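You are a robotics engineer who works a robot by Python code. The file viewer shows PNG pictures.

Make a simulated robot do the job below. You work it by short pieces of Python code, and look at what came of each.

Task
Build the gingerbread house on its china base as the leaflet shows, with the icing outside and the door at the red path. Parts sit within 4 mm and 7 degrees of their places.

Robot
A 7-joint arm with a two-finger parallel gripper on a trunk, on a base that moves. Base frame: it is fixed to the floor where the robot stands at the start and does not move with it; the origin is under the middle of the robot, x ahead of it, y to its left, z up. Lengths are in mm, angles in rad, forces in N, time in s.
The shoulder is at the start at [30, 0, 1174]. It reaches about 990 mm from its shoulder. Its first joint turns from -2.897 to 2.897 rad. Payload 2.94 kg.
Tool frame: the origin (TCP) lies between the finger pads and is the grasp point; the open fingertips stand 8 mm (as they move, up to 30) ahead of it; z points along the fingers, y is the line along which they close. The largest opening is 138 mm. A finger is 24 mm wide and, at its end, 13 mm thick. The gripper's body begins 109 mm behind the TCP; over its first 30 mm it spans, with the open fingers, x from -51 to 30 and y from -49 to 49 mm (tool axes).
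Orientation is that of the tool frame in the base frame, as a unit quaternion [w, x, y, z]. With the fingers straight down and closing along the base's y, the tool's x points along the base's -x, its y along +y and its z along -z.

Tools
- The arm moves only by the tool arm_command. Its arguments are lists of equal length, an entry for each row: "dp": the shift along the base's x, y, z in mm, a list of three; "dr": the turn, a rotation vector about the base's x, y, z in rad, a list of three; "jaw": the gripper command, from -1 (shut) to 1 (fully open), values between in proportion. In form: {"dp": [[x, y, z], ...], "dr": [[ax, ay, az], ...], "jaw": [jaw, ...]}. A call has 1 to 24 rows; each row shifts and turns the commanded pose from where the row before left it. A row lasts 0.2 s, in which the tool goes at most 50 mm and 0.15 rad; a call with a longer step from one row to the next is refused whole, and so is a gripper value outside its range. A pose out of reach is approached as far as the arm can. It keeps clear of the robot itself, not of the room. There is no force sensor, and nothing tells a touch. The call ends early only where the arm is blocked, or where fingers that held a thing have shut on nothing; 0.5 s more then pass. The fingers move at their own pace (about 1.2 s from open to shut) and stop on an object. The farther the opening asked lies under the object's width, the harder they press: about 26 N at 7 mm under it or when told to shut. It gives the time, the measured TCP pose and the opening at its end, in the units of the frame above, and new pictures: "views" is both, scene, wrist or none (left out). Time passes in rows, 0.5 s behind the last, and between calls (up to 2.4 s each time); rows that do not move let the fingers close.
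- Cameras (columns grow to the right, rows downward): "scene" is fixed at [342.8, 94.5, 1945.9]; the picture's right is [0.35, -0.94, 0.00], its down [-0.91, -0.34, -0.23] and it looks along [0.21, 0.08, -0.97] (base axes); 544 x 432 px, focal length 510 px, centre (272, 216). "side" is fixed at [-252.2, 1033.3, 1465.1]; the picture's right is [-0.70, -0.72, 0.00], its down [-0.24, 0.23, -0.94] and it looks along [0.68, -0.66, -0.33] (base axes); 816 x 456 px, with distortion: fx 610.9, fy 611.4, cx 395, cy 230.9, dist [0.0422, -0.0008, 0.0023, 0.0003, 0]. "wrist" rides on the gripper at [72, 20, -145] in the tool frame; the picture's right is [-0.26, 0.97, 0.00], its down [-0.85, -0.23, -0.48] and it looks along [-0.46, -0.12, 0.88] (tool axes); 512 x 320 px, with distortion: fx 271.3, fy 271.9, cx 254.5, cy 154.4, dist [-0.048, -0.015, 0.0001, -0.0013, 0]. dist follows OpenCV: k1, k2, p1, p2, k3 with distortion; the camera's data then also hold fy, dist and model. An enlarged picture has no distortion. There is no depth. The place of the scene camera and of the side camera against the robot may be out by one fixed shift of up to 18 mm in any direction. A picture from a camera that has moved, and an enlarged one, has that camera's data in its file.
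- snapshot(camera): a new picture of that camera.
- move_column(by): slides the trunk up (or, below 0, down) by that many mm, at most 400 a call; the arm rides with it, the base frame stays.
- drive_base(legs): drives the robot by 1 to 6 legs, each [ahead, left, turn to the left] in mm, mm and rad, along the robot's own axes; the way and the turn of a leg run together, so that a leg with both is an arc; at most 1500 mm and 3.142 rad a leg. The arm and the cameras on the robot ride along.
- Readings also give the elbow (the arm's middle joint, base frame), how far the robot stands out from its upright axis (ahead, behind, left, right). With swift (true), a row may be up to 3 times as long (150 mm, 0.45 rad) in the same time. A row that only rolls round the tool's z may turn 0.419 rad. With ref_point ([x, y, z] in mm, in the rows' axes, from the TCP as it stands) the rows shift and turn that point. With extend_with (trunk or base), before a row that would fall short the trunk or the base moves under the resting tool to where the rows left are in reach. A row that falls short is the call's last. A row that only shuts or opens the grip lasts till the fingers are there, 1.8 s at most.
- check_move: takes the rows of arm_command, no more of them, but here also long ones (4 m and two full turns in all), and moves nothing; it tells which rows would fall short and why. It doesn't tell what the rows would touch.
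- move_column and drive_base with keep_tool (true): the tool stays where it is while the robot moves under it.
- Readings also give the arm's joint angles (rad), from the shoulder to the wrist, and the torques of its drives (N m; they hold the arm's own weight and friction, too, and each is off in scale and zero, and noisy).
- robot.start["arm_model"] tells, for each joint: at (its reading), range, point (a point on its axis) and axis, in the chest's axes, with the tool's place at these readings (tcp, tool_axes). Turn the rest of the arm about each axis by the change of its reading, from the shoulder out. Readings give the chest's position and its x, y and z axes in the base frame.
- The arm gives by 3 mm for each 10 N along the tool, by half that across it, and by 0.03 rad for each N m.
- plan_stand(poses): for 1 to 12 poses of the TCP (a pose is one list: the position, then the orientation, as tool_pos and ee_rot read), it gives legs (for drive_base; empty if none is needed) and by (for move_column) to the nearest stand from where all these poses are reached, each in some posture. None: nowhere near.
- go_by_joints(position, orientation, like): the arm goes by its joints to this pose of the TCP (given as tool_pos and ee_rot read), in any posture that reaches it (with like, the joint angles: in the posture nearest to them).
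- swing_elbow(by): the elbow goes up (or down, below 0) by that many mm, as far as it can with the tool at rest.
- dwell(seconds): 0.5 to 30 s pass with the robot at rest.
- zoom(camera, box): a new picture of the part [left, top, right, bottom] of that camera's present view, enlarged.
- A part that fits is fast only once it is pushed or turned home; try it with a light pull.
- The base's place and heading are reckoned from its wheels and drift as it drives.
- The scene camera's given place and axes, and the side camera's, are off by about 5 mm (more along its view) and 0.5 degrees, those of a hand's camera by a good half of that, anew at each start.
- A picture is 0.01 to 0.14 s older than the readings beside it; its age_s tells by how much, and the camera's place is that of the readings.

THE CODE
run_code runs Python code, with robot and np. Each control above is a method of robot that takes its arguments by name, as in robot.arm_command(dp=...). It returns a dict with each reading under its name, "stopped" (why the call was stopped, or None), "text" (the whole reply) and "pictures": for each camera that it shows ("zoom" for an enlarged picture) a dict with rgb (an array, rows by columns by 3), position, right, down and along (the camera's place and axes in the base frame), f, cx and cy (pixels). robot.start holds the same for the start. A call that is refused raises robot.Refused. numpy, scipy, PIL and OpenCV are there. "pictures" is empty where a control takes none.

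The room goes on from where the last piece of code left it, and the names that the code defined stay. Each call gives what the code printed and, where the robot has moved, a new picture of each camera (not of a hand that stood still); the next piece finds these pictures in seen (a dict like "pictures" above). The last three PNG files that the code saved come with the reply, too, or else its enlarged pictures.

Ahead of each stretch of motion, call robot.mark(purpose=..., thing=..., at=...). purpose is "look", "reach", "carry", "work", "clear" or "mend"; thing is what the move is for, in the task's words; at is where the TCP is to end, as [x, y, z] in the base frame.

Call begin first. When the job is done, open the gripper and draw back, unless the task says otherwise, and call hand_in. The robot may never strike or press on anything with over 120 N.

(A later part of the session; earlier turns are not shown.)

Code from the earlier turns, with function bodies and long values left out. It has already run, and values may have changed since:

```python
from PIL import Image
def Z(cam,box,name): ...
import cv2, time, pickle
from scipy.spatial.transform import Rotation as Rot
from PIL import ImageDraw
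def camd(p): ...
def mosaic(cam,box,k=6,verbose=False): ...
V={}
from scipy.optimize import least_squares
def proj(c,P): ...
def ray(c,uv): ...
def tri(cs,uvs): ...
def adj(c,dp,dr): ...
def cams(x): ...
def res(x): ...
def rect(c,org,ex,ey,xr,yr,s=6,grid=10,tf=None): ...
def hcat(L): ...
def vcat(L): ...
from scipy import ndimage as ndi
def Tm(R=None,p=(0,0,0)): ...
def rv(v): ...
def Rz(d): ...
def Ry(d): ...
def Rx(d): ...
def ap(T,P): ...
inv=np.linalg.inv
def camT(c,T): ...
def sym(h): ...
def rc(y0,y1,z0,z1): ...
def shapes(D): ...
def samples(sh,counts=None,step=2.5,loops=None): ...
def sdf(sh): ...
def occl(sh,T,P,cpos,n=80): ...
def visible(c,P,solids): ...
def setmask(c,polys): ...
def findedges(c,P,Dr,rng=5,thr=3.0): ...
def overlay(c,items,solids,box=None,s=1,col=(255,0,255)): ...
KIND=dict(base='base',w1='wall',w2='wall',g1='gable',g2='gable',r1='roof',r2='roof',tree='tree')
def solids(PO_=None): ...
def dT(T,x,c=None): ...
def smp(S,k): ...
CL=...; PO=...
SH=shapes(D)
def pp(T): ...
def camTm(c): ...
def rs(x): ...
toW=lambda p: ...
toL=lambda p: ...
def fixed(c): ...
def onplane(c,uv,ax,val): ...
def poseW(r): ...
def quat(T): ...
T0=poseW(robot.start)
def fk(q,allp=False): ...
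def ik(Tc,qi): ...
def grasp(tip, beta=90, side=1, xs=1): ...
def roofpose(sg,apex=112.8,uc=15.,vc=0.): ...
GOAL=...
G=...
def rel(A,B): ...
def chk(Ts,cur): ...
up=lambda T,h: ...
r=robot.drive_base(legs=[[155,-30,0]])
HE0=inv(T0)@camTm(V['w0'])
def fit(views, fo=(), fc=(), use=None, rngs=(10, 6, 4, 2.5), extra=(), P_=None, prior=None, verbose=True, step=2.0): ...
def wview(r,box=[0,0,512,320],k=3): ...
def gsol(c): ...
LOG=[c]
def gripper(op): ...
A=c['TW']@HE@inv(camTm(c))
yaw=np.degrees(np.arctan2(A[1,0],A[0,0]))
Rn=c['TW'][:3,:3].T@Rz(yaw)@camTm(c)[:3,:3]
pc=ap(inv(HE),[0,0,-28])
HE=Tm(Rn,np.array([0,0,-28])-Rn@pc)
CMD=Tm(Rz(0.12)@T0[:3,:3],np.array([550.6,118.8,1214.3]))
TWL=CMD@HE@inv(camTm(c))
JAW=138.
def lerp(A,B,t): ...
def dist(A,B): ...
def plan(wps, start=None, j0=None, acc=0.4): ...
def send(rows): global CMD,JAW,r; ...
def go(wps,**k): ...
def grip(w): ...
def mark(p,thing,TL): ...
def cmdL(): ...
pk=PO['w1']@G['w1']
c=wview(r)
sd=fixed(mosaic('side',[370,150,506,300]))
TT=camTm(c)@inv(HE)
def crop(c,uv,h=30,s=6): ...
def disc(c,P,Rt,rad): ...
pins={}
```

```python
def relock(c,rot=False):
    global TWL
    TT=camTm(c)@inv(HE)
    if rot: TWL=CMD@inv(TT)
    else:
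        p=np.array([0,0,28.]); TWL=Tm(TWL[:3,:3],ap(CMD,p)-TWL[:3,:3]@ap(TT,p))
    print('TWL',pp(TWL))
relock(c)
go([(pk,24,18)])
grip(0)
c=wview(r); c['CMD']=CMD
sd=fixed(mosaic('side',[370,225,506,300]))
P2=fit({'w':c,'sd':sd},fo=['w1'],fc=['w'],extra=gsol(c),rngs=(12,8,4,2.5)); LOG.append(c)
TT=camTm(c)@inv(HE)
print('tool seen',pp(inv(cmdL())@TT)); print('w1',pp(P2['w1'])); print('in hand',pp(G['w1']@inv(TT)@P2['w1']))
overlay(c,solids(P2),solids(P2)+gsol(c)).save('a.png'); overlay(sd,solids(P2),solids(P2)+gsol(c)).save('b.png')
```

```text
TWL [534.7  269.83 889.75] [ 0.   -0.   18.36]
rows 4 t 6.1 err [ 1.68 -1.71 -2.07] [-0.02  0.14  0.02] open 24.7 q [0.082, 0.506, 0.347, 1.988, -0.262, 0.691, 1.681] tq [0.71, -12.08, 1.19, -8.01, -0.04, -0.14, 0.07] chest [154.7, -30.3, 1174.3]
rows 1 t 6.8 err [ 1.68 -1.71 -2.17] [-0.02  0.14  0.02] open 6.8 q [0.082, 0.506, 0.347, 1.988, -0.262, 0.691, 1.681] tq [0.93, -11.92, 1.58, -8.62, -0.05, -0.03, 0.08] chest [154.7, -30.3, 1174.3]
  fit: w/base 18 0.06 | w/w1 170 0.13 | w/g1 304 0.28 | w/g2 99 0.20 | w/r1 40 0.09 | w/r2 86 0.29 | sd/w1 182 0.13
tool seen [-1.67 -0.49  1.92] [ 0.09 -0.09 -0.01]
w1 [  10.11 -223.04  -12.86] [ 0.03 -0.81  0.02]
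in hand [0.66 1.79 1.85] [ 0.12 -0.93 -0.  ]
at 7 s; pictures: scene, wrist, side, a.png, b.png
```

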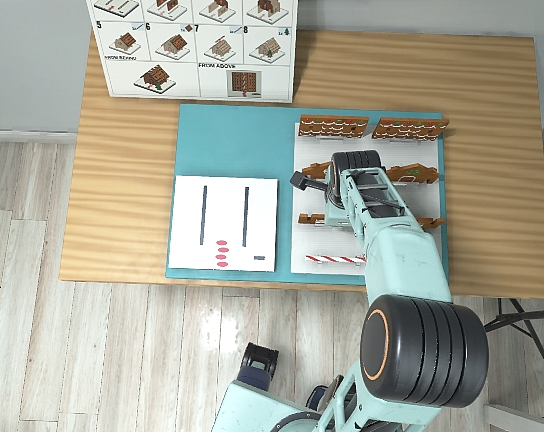

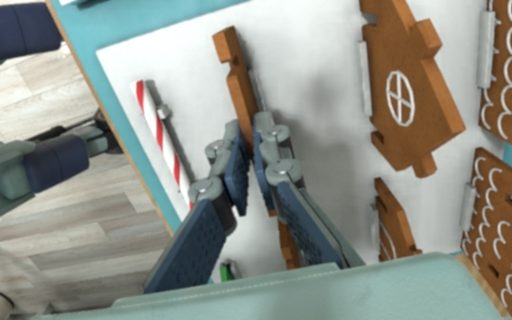

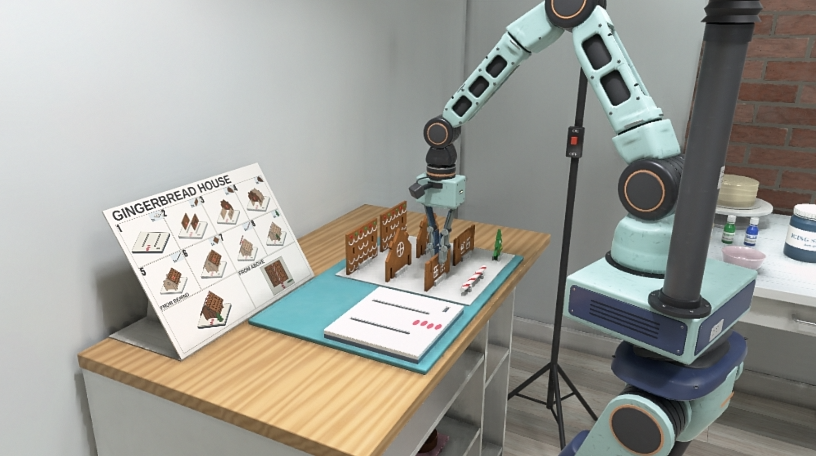

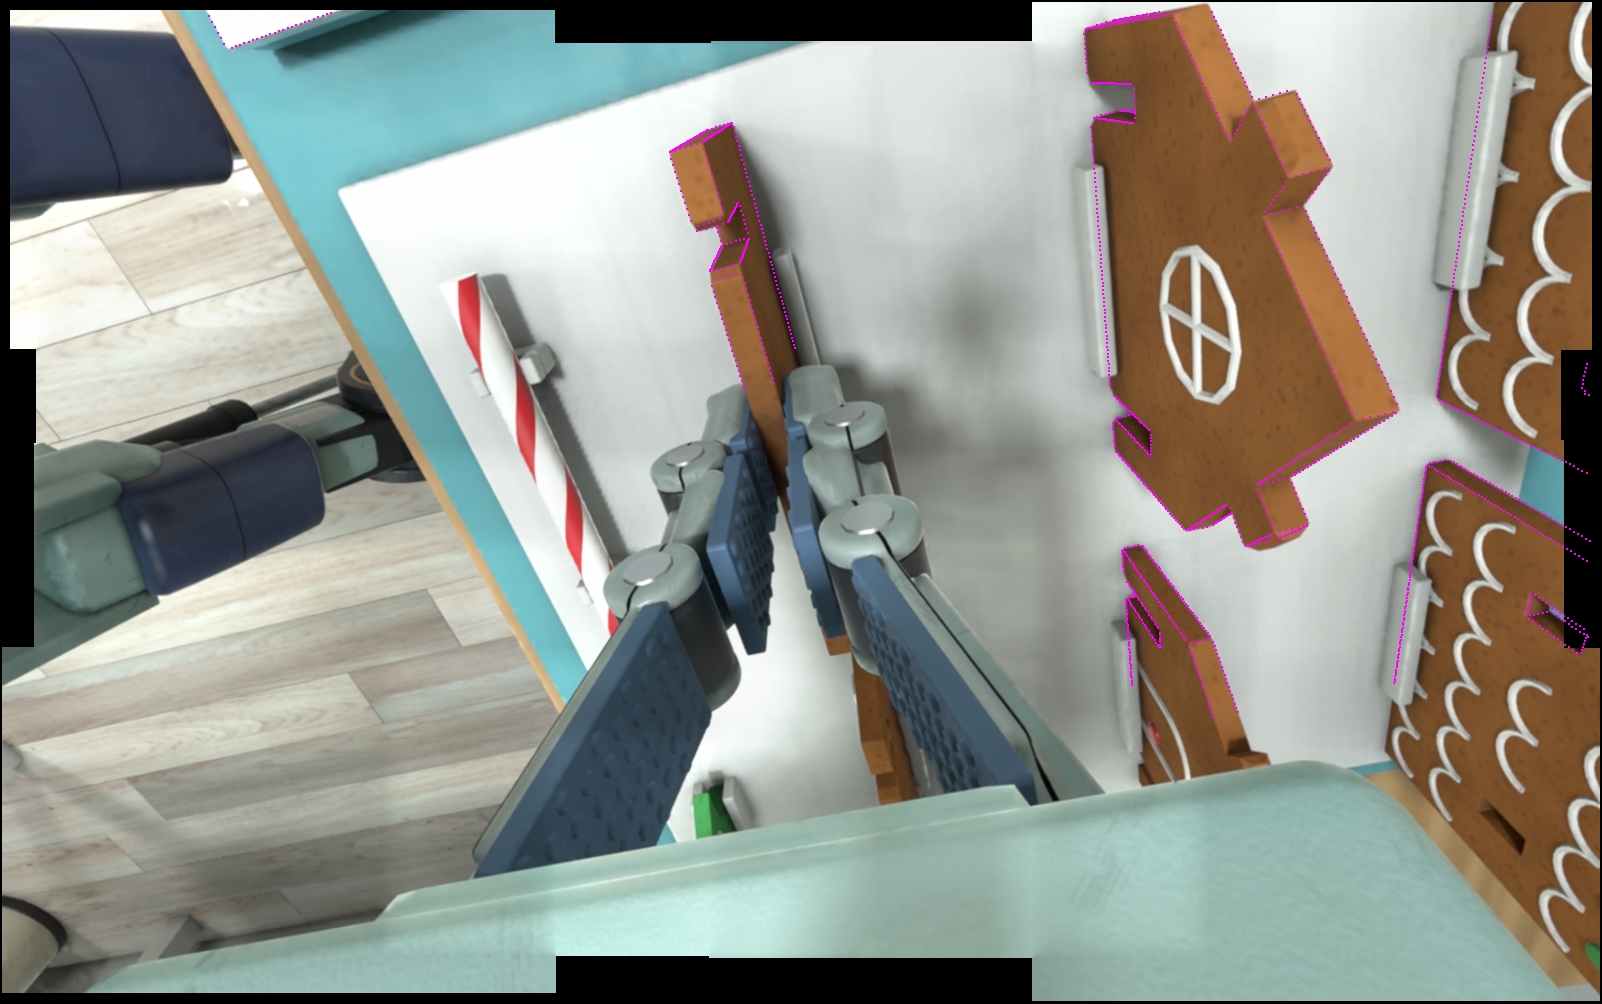

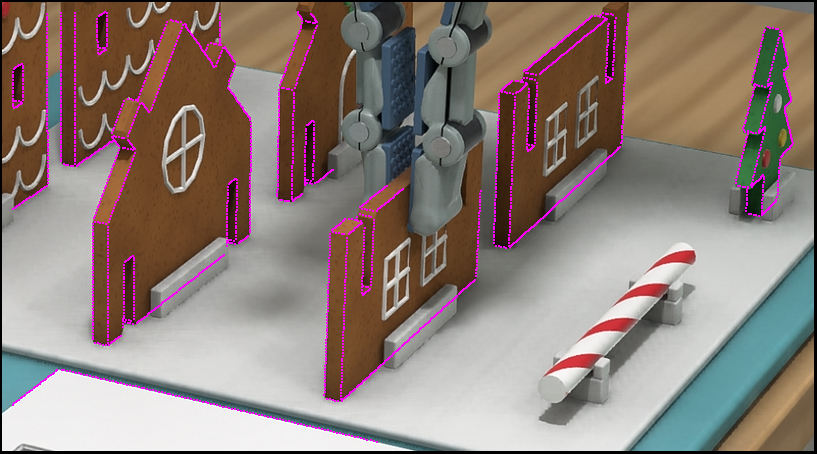

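```python
IH=inv(TT)@P2['w1']   # part in tool
def square(IH,Gn,zg):
    # once free of its holder the plate lies flat between the pads
    E=Gn@IH; rx=Rot.from_matrix(E[:3,:3]).as_rotvec()[0]; return inv(Gn)@Tm(rv([rx,0,0]),(0,E[1,3],E[2,3]))
IH=square(IH,G['w1'],58)
pl=GOAL['w1']@inv(IH); cur=cmdL()
mark('carry','first side wall',pl)
go([(up(cur,55),0,25,35),(up(pl,50),0,45,30),(up(pl,14),0,15)])
def meas(n,sbox,scbox=None,use=None,rngs=(14,8,4,2.5),also=(),wbox=[0,0,512,320],k=3,scmask=None):
    global c,sd,sc,TT,IH
    c=wview(r,wbox,k); c['CMD']=CMD
    T=cmdL()@HE; c['pos']=T[:3,3]; c['R']=T[:3,:3].T
    PO[n]=cmdL()@IH
    fit({'w':c},fc=['w'],use=[m for m in (use or PO) if m!=n],extra=gsol(c),rngs=(20,10,5),verbose=False)
    PO[n]=camTm(c)@inv(HE)@IH
    sd=fixed(mosaic('side',sbox)); vs={'w':c,'sd':sd}
    if scbox: 
        sc=fixed(mosaic('scene',scbox)); vs['sc']=sc
    PO.update(fit(vs,fo=[n]+list(also),fc=['w'],use=use,extra=gsol(c),rngs=rngs[1:])); LOG.append(c)
    TT=camTm(c)@inv(HE); IH=inv(TT)@PO[n]
    print('tool seen - cmd (L)',TT[:3,3]-cmdL()[:3,3],np.degrees(rel(cmdL(),TT)[1])); print('in hand',pp(G[n]@IH))
    for m in [n]+list(also): report(m)
    overlay(c,solids(),solids()+gsol(c)).save('a.png'); overlay(sd,solids(),solids()+gsol(c),s=1.5).save('b.png')
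    if scbox: overlay(sc,solids(),solids()+gsol(c),s=1.5).save('c.png')
def report(m): e=rel(GOAL[m],PO[m]); print(m,'off goal',np.array(e[0]),np.degrees(e[1]))
meas('w1',[320,245,470,350])
```

```text
rows 16 t 10.5 err [ 0.73 -1.66 -0.11] [ 0.06  0.24 -0.05] open 6.8 q [-0.042, 0.595, 0.705, 1.906, -0.515, 0.827, 0.703] tq [0.19, -12.43, 4.1, -8.25, -0.13, -0.15, 0.1] chest [154.6, -30.3, 1173.4]
  fit: w/base 191 0.07 | w/w1 164 0.10 | w/w2 27 0.28 | w/g1 113 0.25 | w/g2 153 0.26 | w/r2 24 0.09 | sd/w1 330 0.19
tool seen - cmd (L) [-2.11 -3.81 -0.92] [ 0.14  0.07 -0.09]
in hand [0.51 1.74 1.98] [-0.01 -0.63  0.  ]
w1 off goal [-2.15 -3.13 13.22] [ 0.77 -0.06 -0.09]
at 10 s; pictures: scene, wrist, side, a.png, b.png
```

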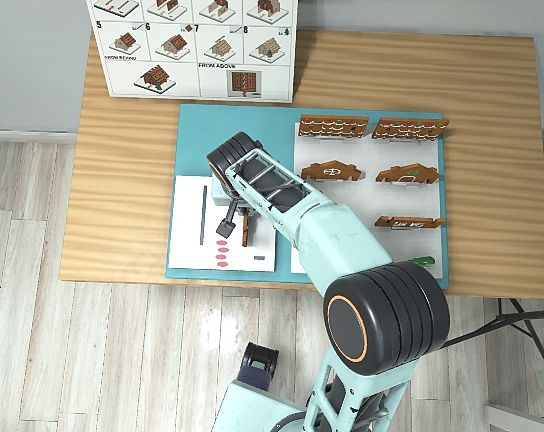

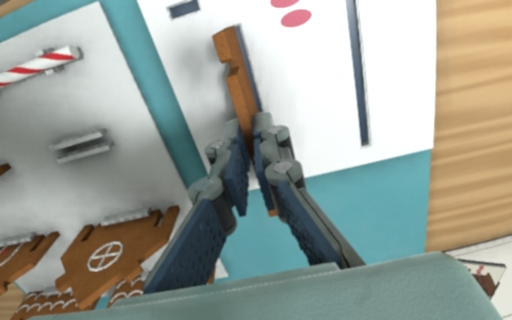

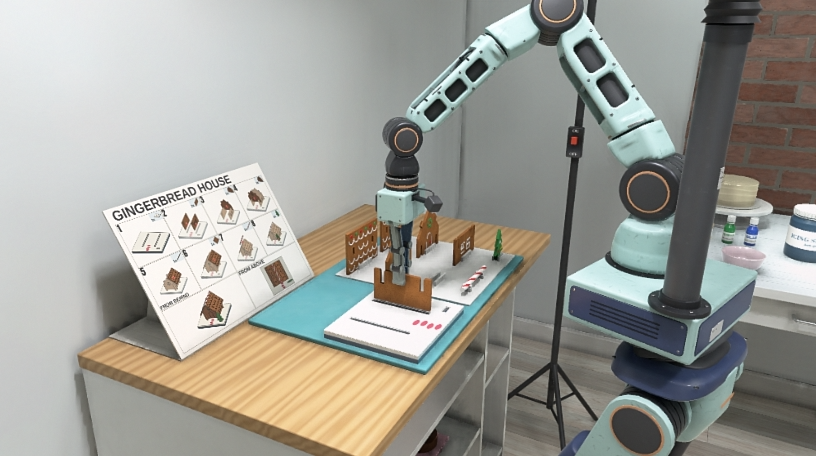

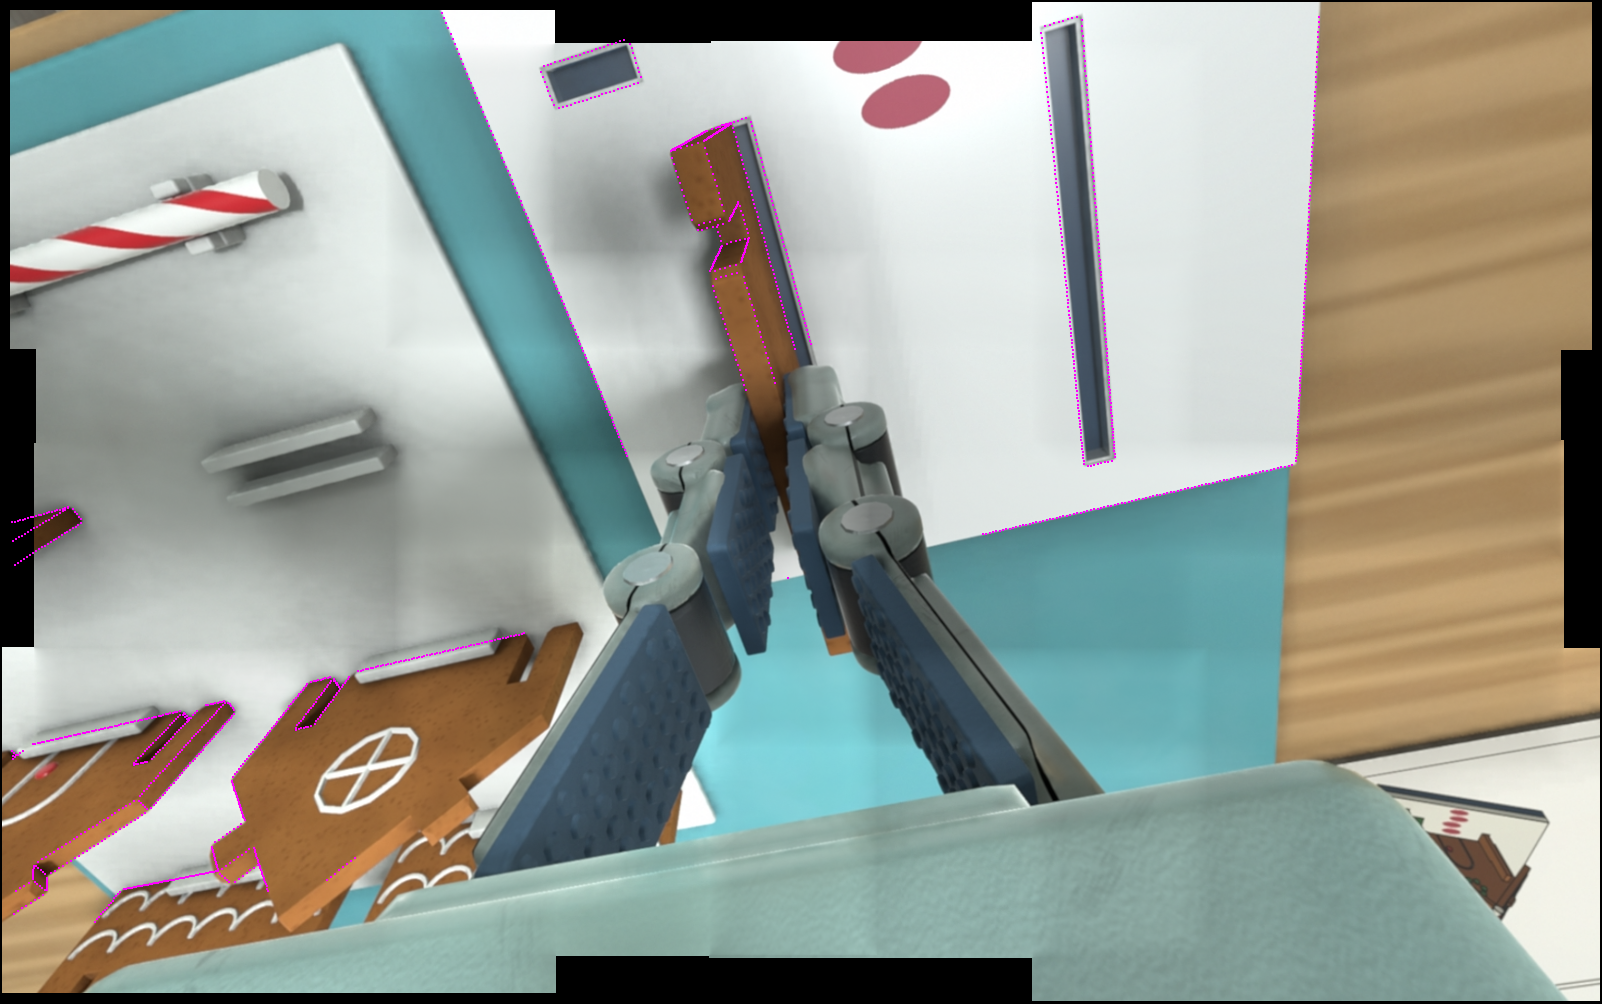

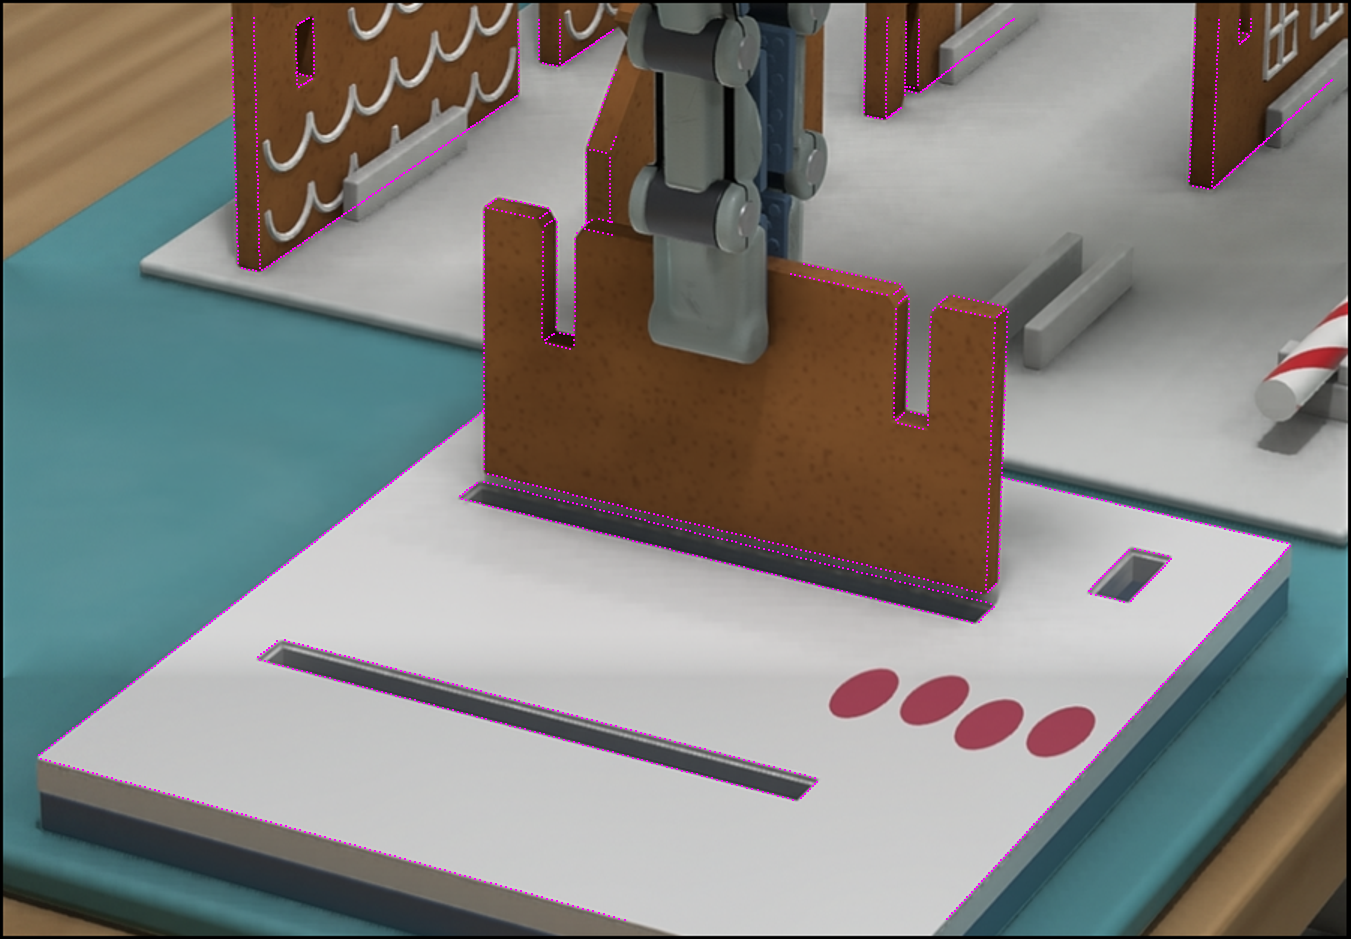

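```python
relock(c,True)
pl=GOAL['w1']@inv(IH)
go([(up(pl,10),0,3)])
meas('w1',[320,245,470,350])
```

```text
TWL [535.6  273.92 890.53] [-0.12 -0.09 18.45]
rows 3 t 11.4 err [ 1.52 -1.78 -0.48] [ 0.28  0.11 -0.25] open 6.8 q [-0.065, 0.607, 0.693, 1.894, -0.527, 0.831, 0.721] tq [0.83, -11.65, 4.16, -9.09, -0.07, -0.02, -0.03] chest [154.6, -30.3, 1173.4]
  fit: w/base 190 0.04 | w/w1 163 0.27 | w/w2 19 0.40 | w/g1 138 0.23 | w/g2 142 0.24 | w/r2 26 0.09 | sd/w1 327 0.29
tool seen - cmd (L) [ 0.3  -0.04  0.38] [ 0.27 -0.15 -0.08]
in hand [0.97 1.86 2.27] [ 0.05 -0.95 -0.04]
w1 off goal [ 0.37  0.78 10.66] [ 0.59 -0.09 -0.13]
at 11 s; pictures: scene, wrist, side, a.png, b.png
```

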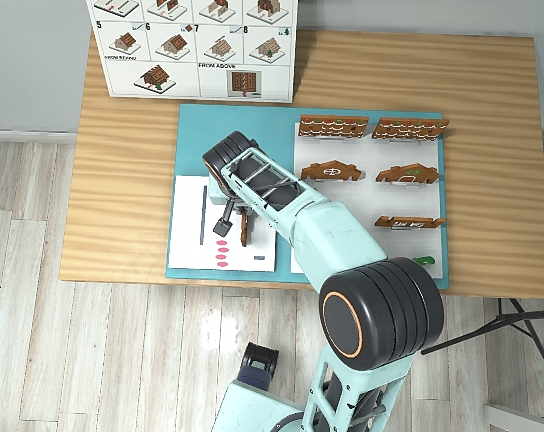

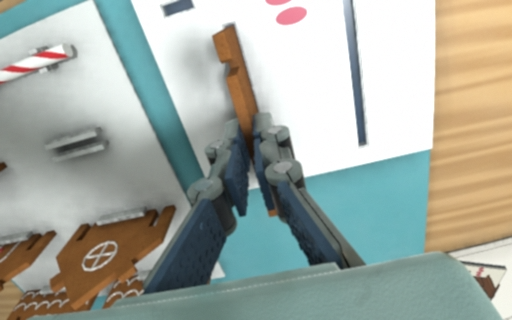

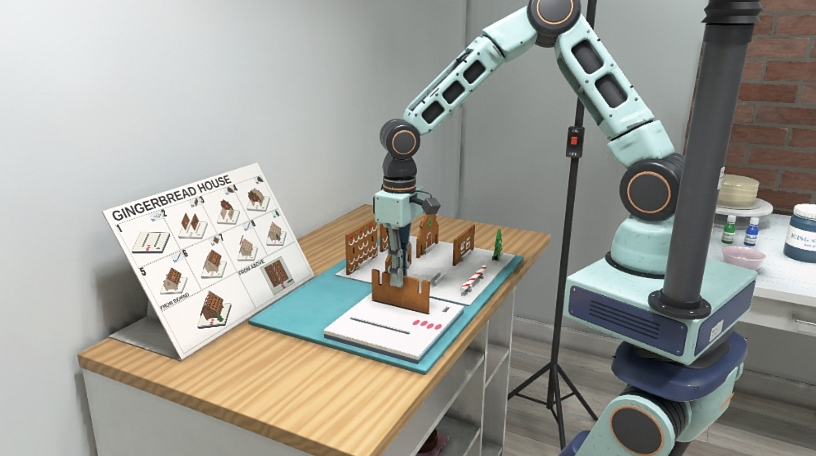

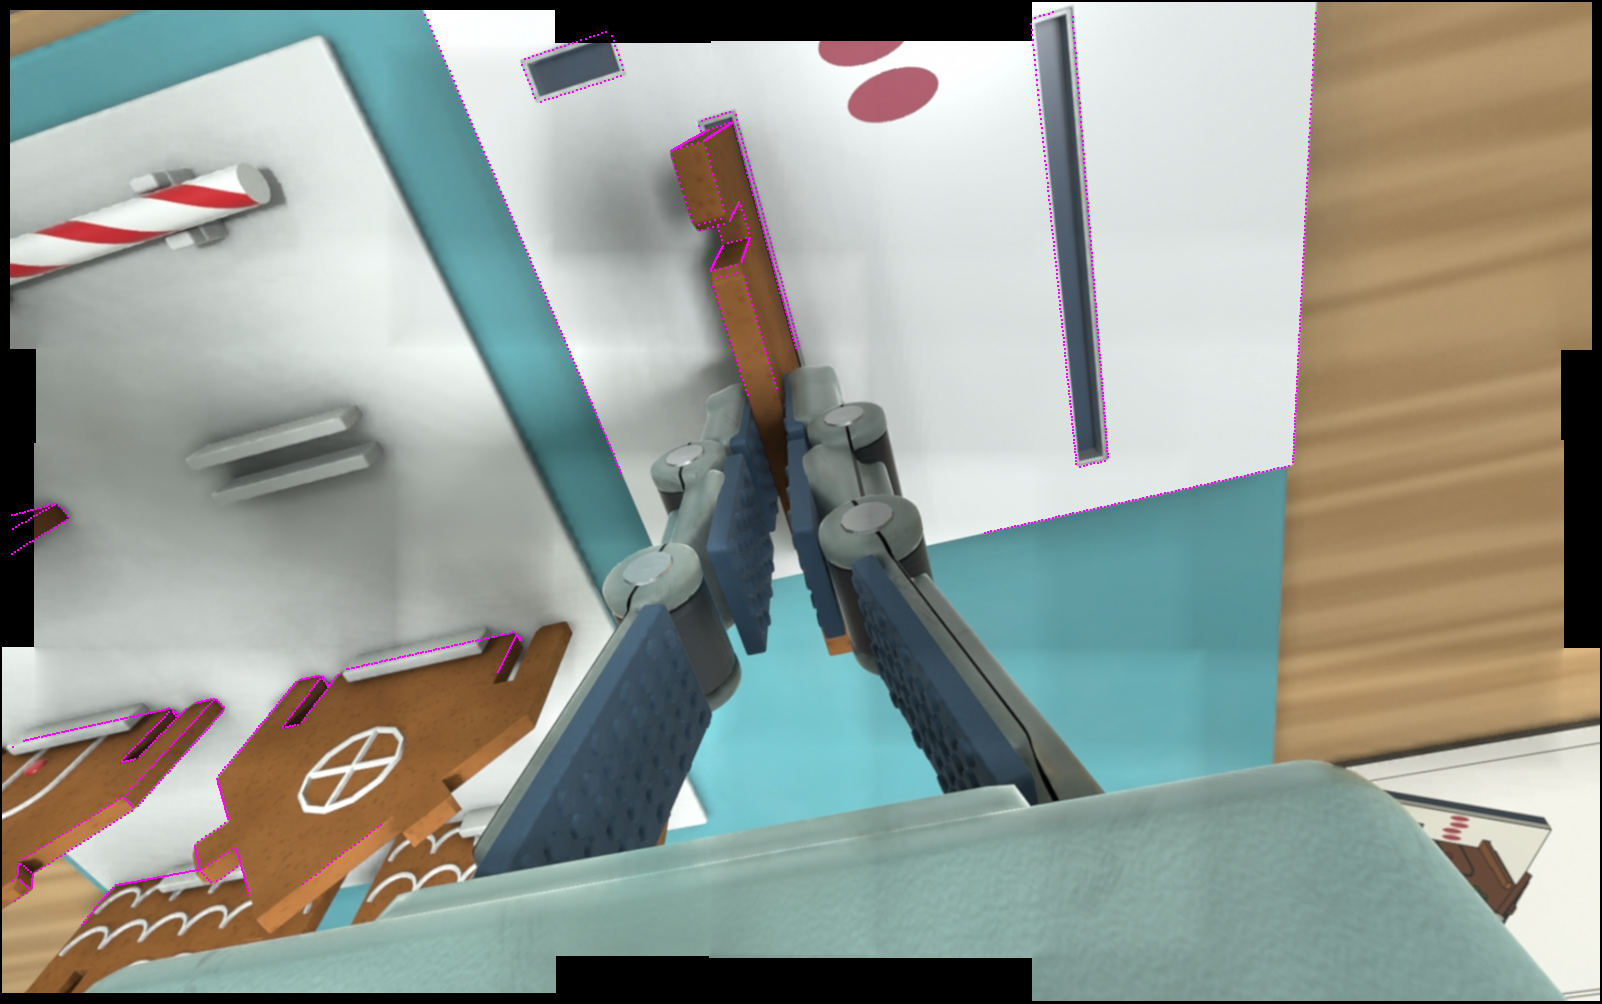

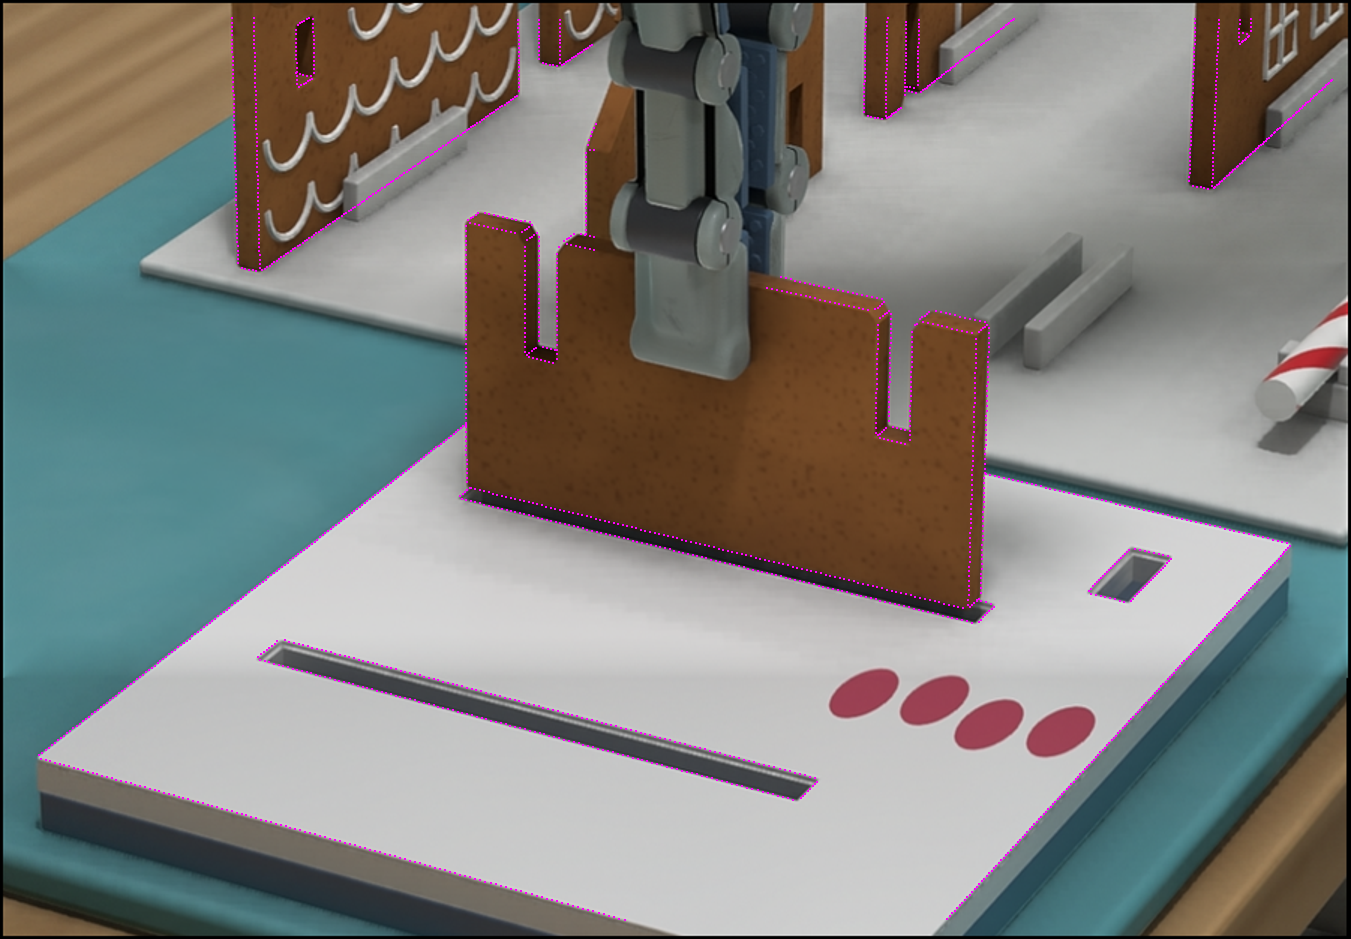

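```python
sc=fixed(mosaic('scene',[200,200,290,272]))
def reuse(c,box,k=6):
    z=mosaic('wrist',box,k=k); z['pos']=c['pos']; z['R']=c['R']; z['op']=c['op']; return z
z=reuse(c,[190,15,276,130])
P2=fit({'w':z,'sd':sd,'sc':sc},fo=['w1'],use=['w1'],extra=gsol(c),rngs=(4,3,2)); e=rel(GOAL['w1'],P2['w1']); print(e[0],np.degrees(e[1])); print(pp(G['w1']@inv(TT)@P2['w1']))
P3=fit({'sd':sd,'sc':sc},fo=['w1'],use=['w1'],extra=gsol(c),rngs=(4,3,2)); e=rel(GOAL['w1'],P3['w1']); print(e[0],np.degrees(e[1]))
hcat([overlay(z,[],[],s=1.6),overlay(z,solids(P2),solids(P2)+gsol(c),s=1.6)]).save('a.png'); overlay(sc,solids(P2),solids(P2)+gsol(c),s=2.5).save('b.png')
```

```text
fit: w/w1 148 0.23 | sd/w1 325 0.31 | sc/w1 179 0.44
[0.29877370632081934, 0.8669504816021103, 10.687783363149231] [ 0.71 -0.01 -0.06]
[1.06 1.94 2.3 ] [ 0.13 -1.07  0.03]
  fit: sd/w1 325 0.17 | sc/w1 189 0.18
[0.5905096641121457, 0.05521975065278184, 10.398841972729581] [ 0.03 -0.16 -0.14]
at 11 s; pictures: a.png, b.png
```

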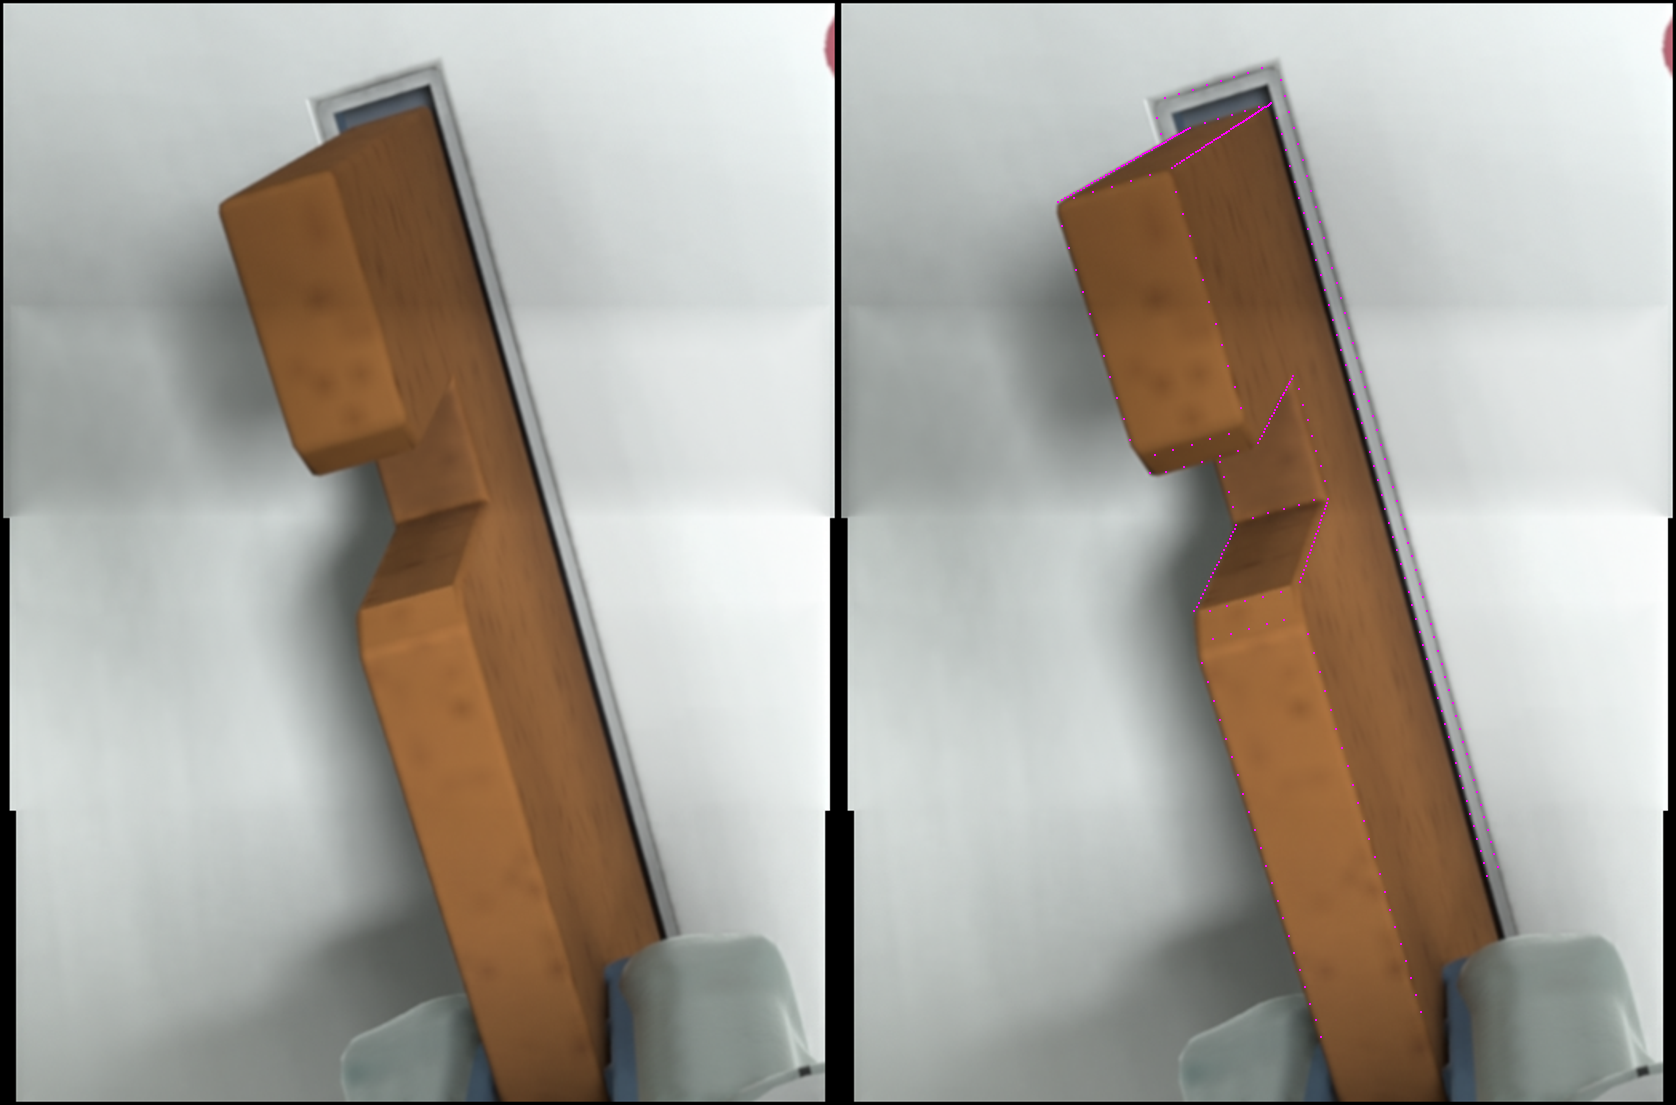

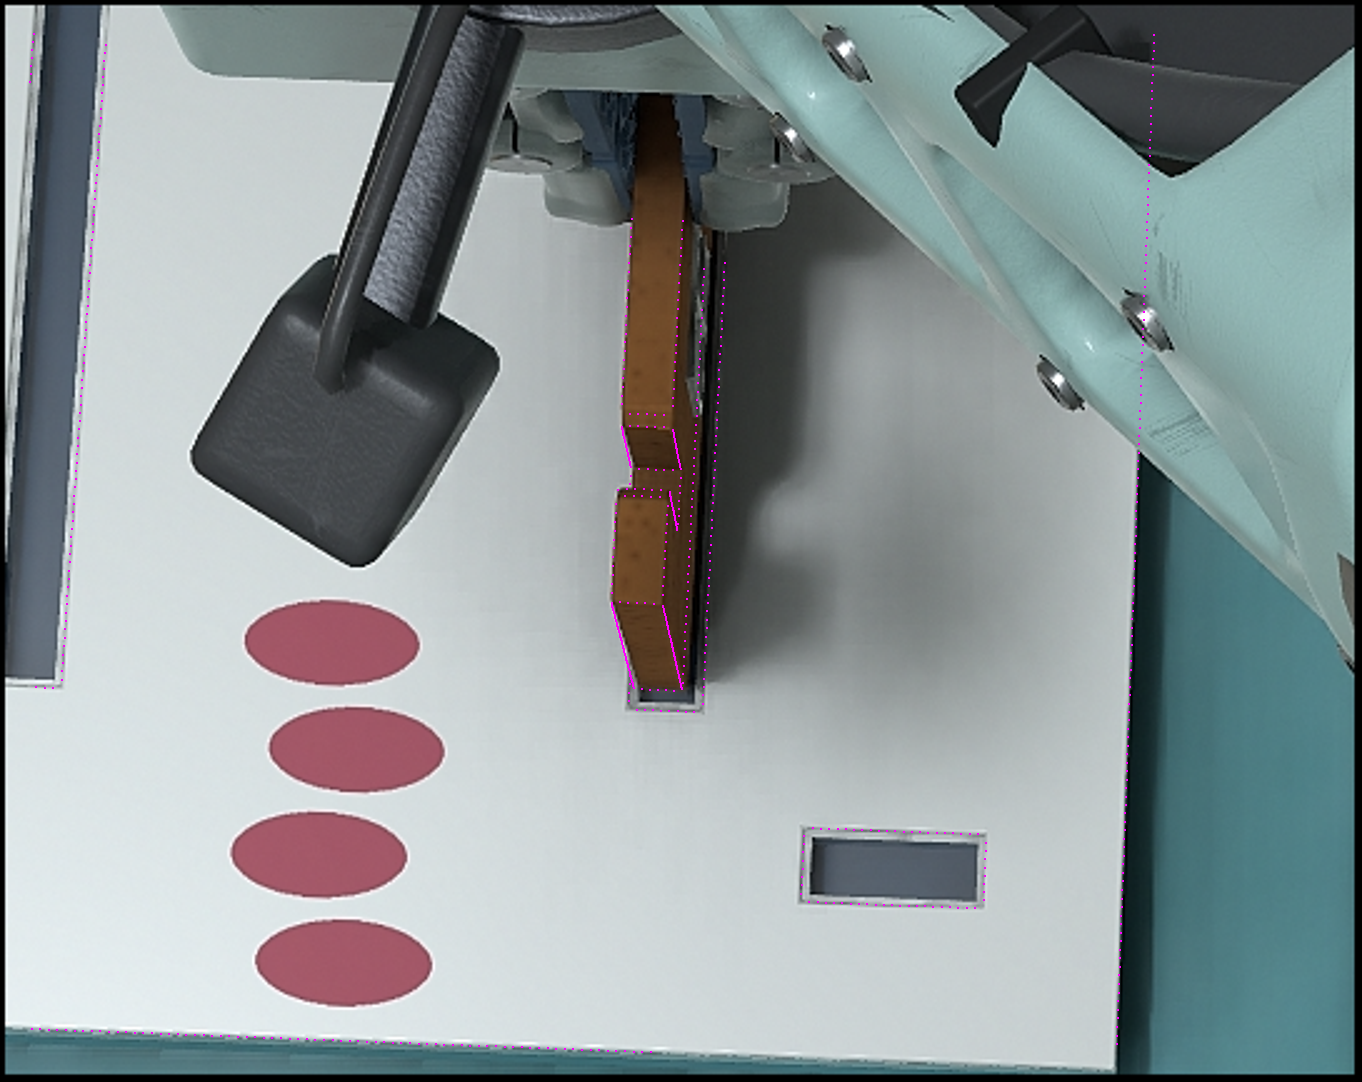

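```python
CH={'lum':np.array([[.3,.59,.11],[.25,-.21,-.04],[-.08,-.17,.25]]),'col':np.array([[.1,.2,.04],[.6,0,-.6],[.7,-.7,0]])}
def findedges(c,P,Dr,rng=5,thr=2.0):
    ch='lum' if np.all(abs(P[:,2])<1e-3) else 'col'
    uv=proj(c,P); tg=proj(c,P+Dr*0.5)-uv; tg/=np.maximum(np.linalg.norm(tg,axis=1),1e-9)[:,None]; n=np.stack([-tg[:,1],tg[:,0]],1)
    o=np.arange(-rng-3,rng+3.01,0.5); al=np.arange(-3,3.1,1.5)
    g=(uv[:,None,None]+o[None,:,None,None]*n[:,None,None]+al[None,None,:,None]*tg[:,None,None]-0.5).astype(np.float32)
    pr=cv2.remap(c['im'],g[...,0].reshape(len(P),-1),g[...,1].reshape(len(P),-1),cv2.INTER_LINEAR).astype(float).reshape(len(P),len(o),len(al),3).mean(2)
    part=((pr[...,0]>1.28*pr[...,1])&(pr[...,1]>1.25*pr[...,2])&(pr[...,0]>35))|((pr[...,1]>1.4*pr[...,0])&(pr[...,1]>1.4*pr[...,2]))
    okc=ndi.maximum_filter1d(part.astype(np.uint8),9,axis=1)[:,1:-1]>0 if ch=='col' else True
    blank=ndi.minimum_filter1d(pr.sum(2),9,axis=1)[:,1:-1]<1
    pr=pr@CH[ch].T
    gr=np.linalg.norm(ndi.gaussian_filter1d(pr,1.6,axis=1,order=1),axis=2)*2
    pk=(gr[:,1:-1]>=gr[:,:-2])&(gr[:,1:-1]>gr[:,2:])&(abs(o[1:-1])<=rng)&(gr[:,1:-1]>thr)&(gr[:,1:-1]>0.3*ndi.maximum_filter1d(gr,15,axis=1)[:,1:-1])&okc&~blank
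    sc=np.where(pk,np.sqrt(gr[:,1:-1])*np.exp(-.5*(o[1:-1]/(rng*.7))**2),0); k=sc.argmax(1)+1; i=np.arange(len(P)); ok=sc.max(1)>0
    a,b,cc=gr[i,k-1],gr[i,k],gr[i,k+1]; off=o[k]+0.5*0.5*(a-cc)/np.where(ok,a-2*b+cc-1e-9,-1)
    return ok,uv+off[:,None]*n,n,np.clip(b/10,.4,1)
PO.update(P3)
PO.update(fit({'w':c,'sd':sd,'sc':sc},fo=['w1'],fc=['w'],extra=gsol(c),rngs=(4,3,2))); report('w1')
TT=camTm(c)@inv(HE); IH=inv(TT)@PO['w1']; print(pp(G['w1']@IH))
relock(c,True); pl=GOAL['w1']@inv(IH); print(rel(cmdL(),pl))
assert dist(cmdL(),up(pl,10))[0]<1.2
go([(up(pl,8.5),0,2,0.5),(up(pl,0.3),0,3)])
meas('w1',[320,245,470,350],[200,200,290,272])
```

```text
fit: w/base 190 0.06 | w/w1 161 0.32 | w/w2 17 0.53 | w/g1 136 0.22 | w/g2 133 0.24 | w/r2 19 0.09 | sd/w1 316 0.15 | sc/w1 157 0.20
w1 off goal [ 0.54  0.18 10.4 ] [ 0.2  -0.11 -0.1 ]
[0.38 1.71 2.01] [ 0.02 -0.55 -0.01]
TWL [535.15 273.41 889.98] [-0.42  0.   18.53]
([-0.3953135055254364, 0.07690697861526985, -10.404979613736629], [-0.0034531096834462508, 0.0018881115077003668, 0.0017676107523731388])
rows 4 t 12.5 err [ 1.11 -1.26 -0.47] [-0.05 -0.13  0.23] open 6.8 q [-0.068, 0.63, 0.7, 1.899, -0.569, 0.824, 0.75] tq [0.77, -11.96, 4.38, -7.94, -0.05, -0.11, 0.11] chest [154.7, -30.3, 1173.8]
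  fit: w/base 190 0.05 | w/w1 142 0.24 | w/w2 7 0.50 | w/g1 125 0.26 | w/g2 114 0.30 | w/r2 17 0.07 | sd/w1 237 0.16 | sc/w1 158 0.25
tool seen - cmd (L) [-0.58  0.65  0.84] [-0.33 -0.13  0.41]
in hand [0.4  1.75 1.98] [ 0.06 -0.57 -0.04]
w1 off goal [-0.43  0.22  1.11] [-0.32 -0.1   0.38]
at 13 s; pictures: scene, wrist, side, a.png, b.png, c.png
```

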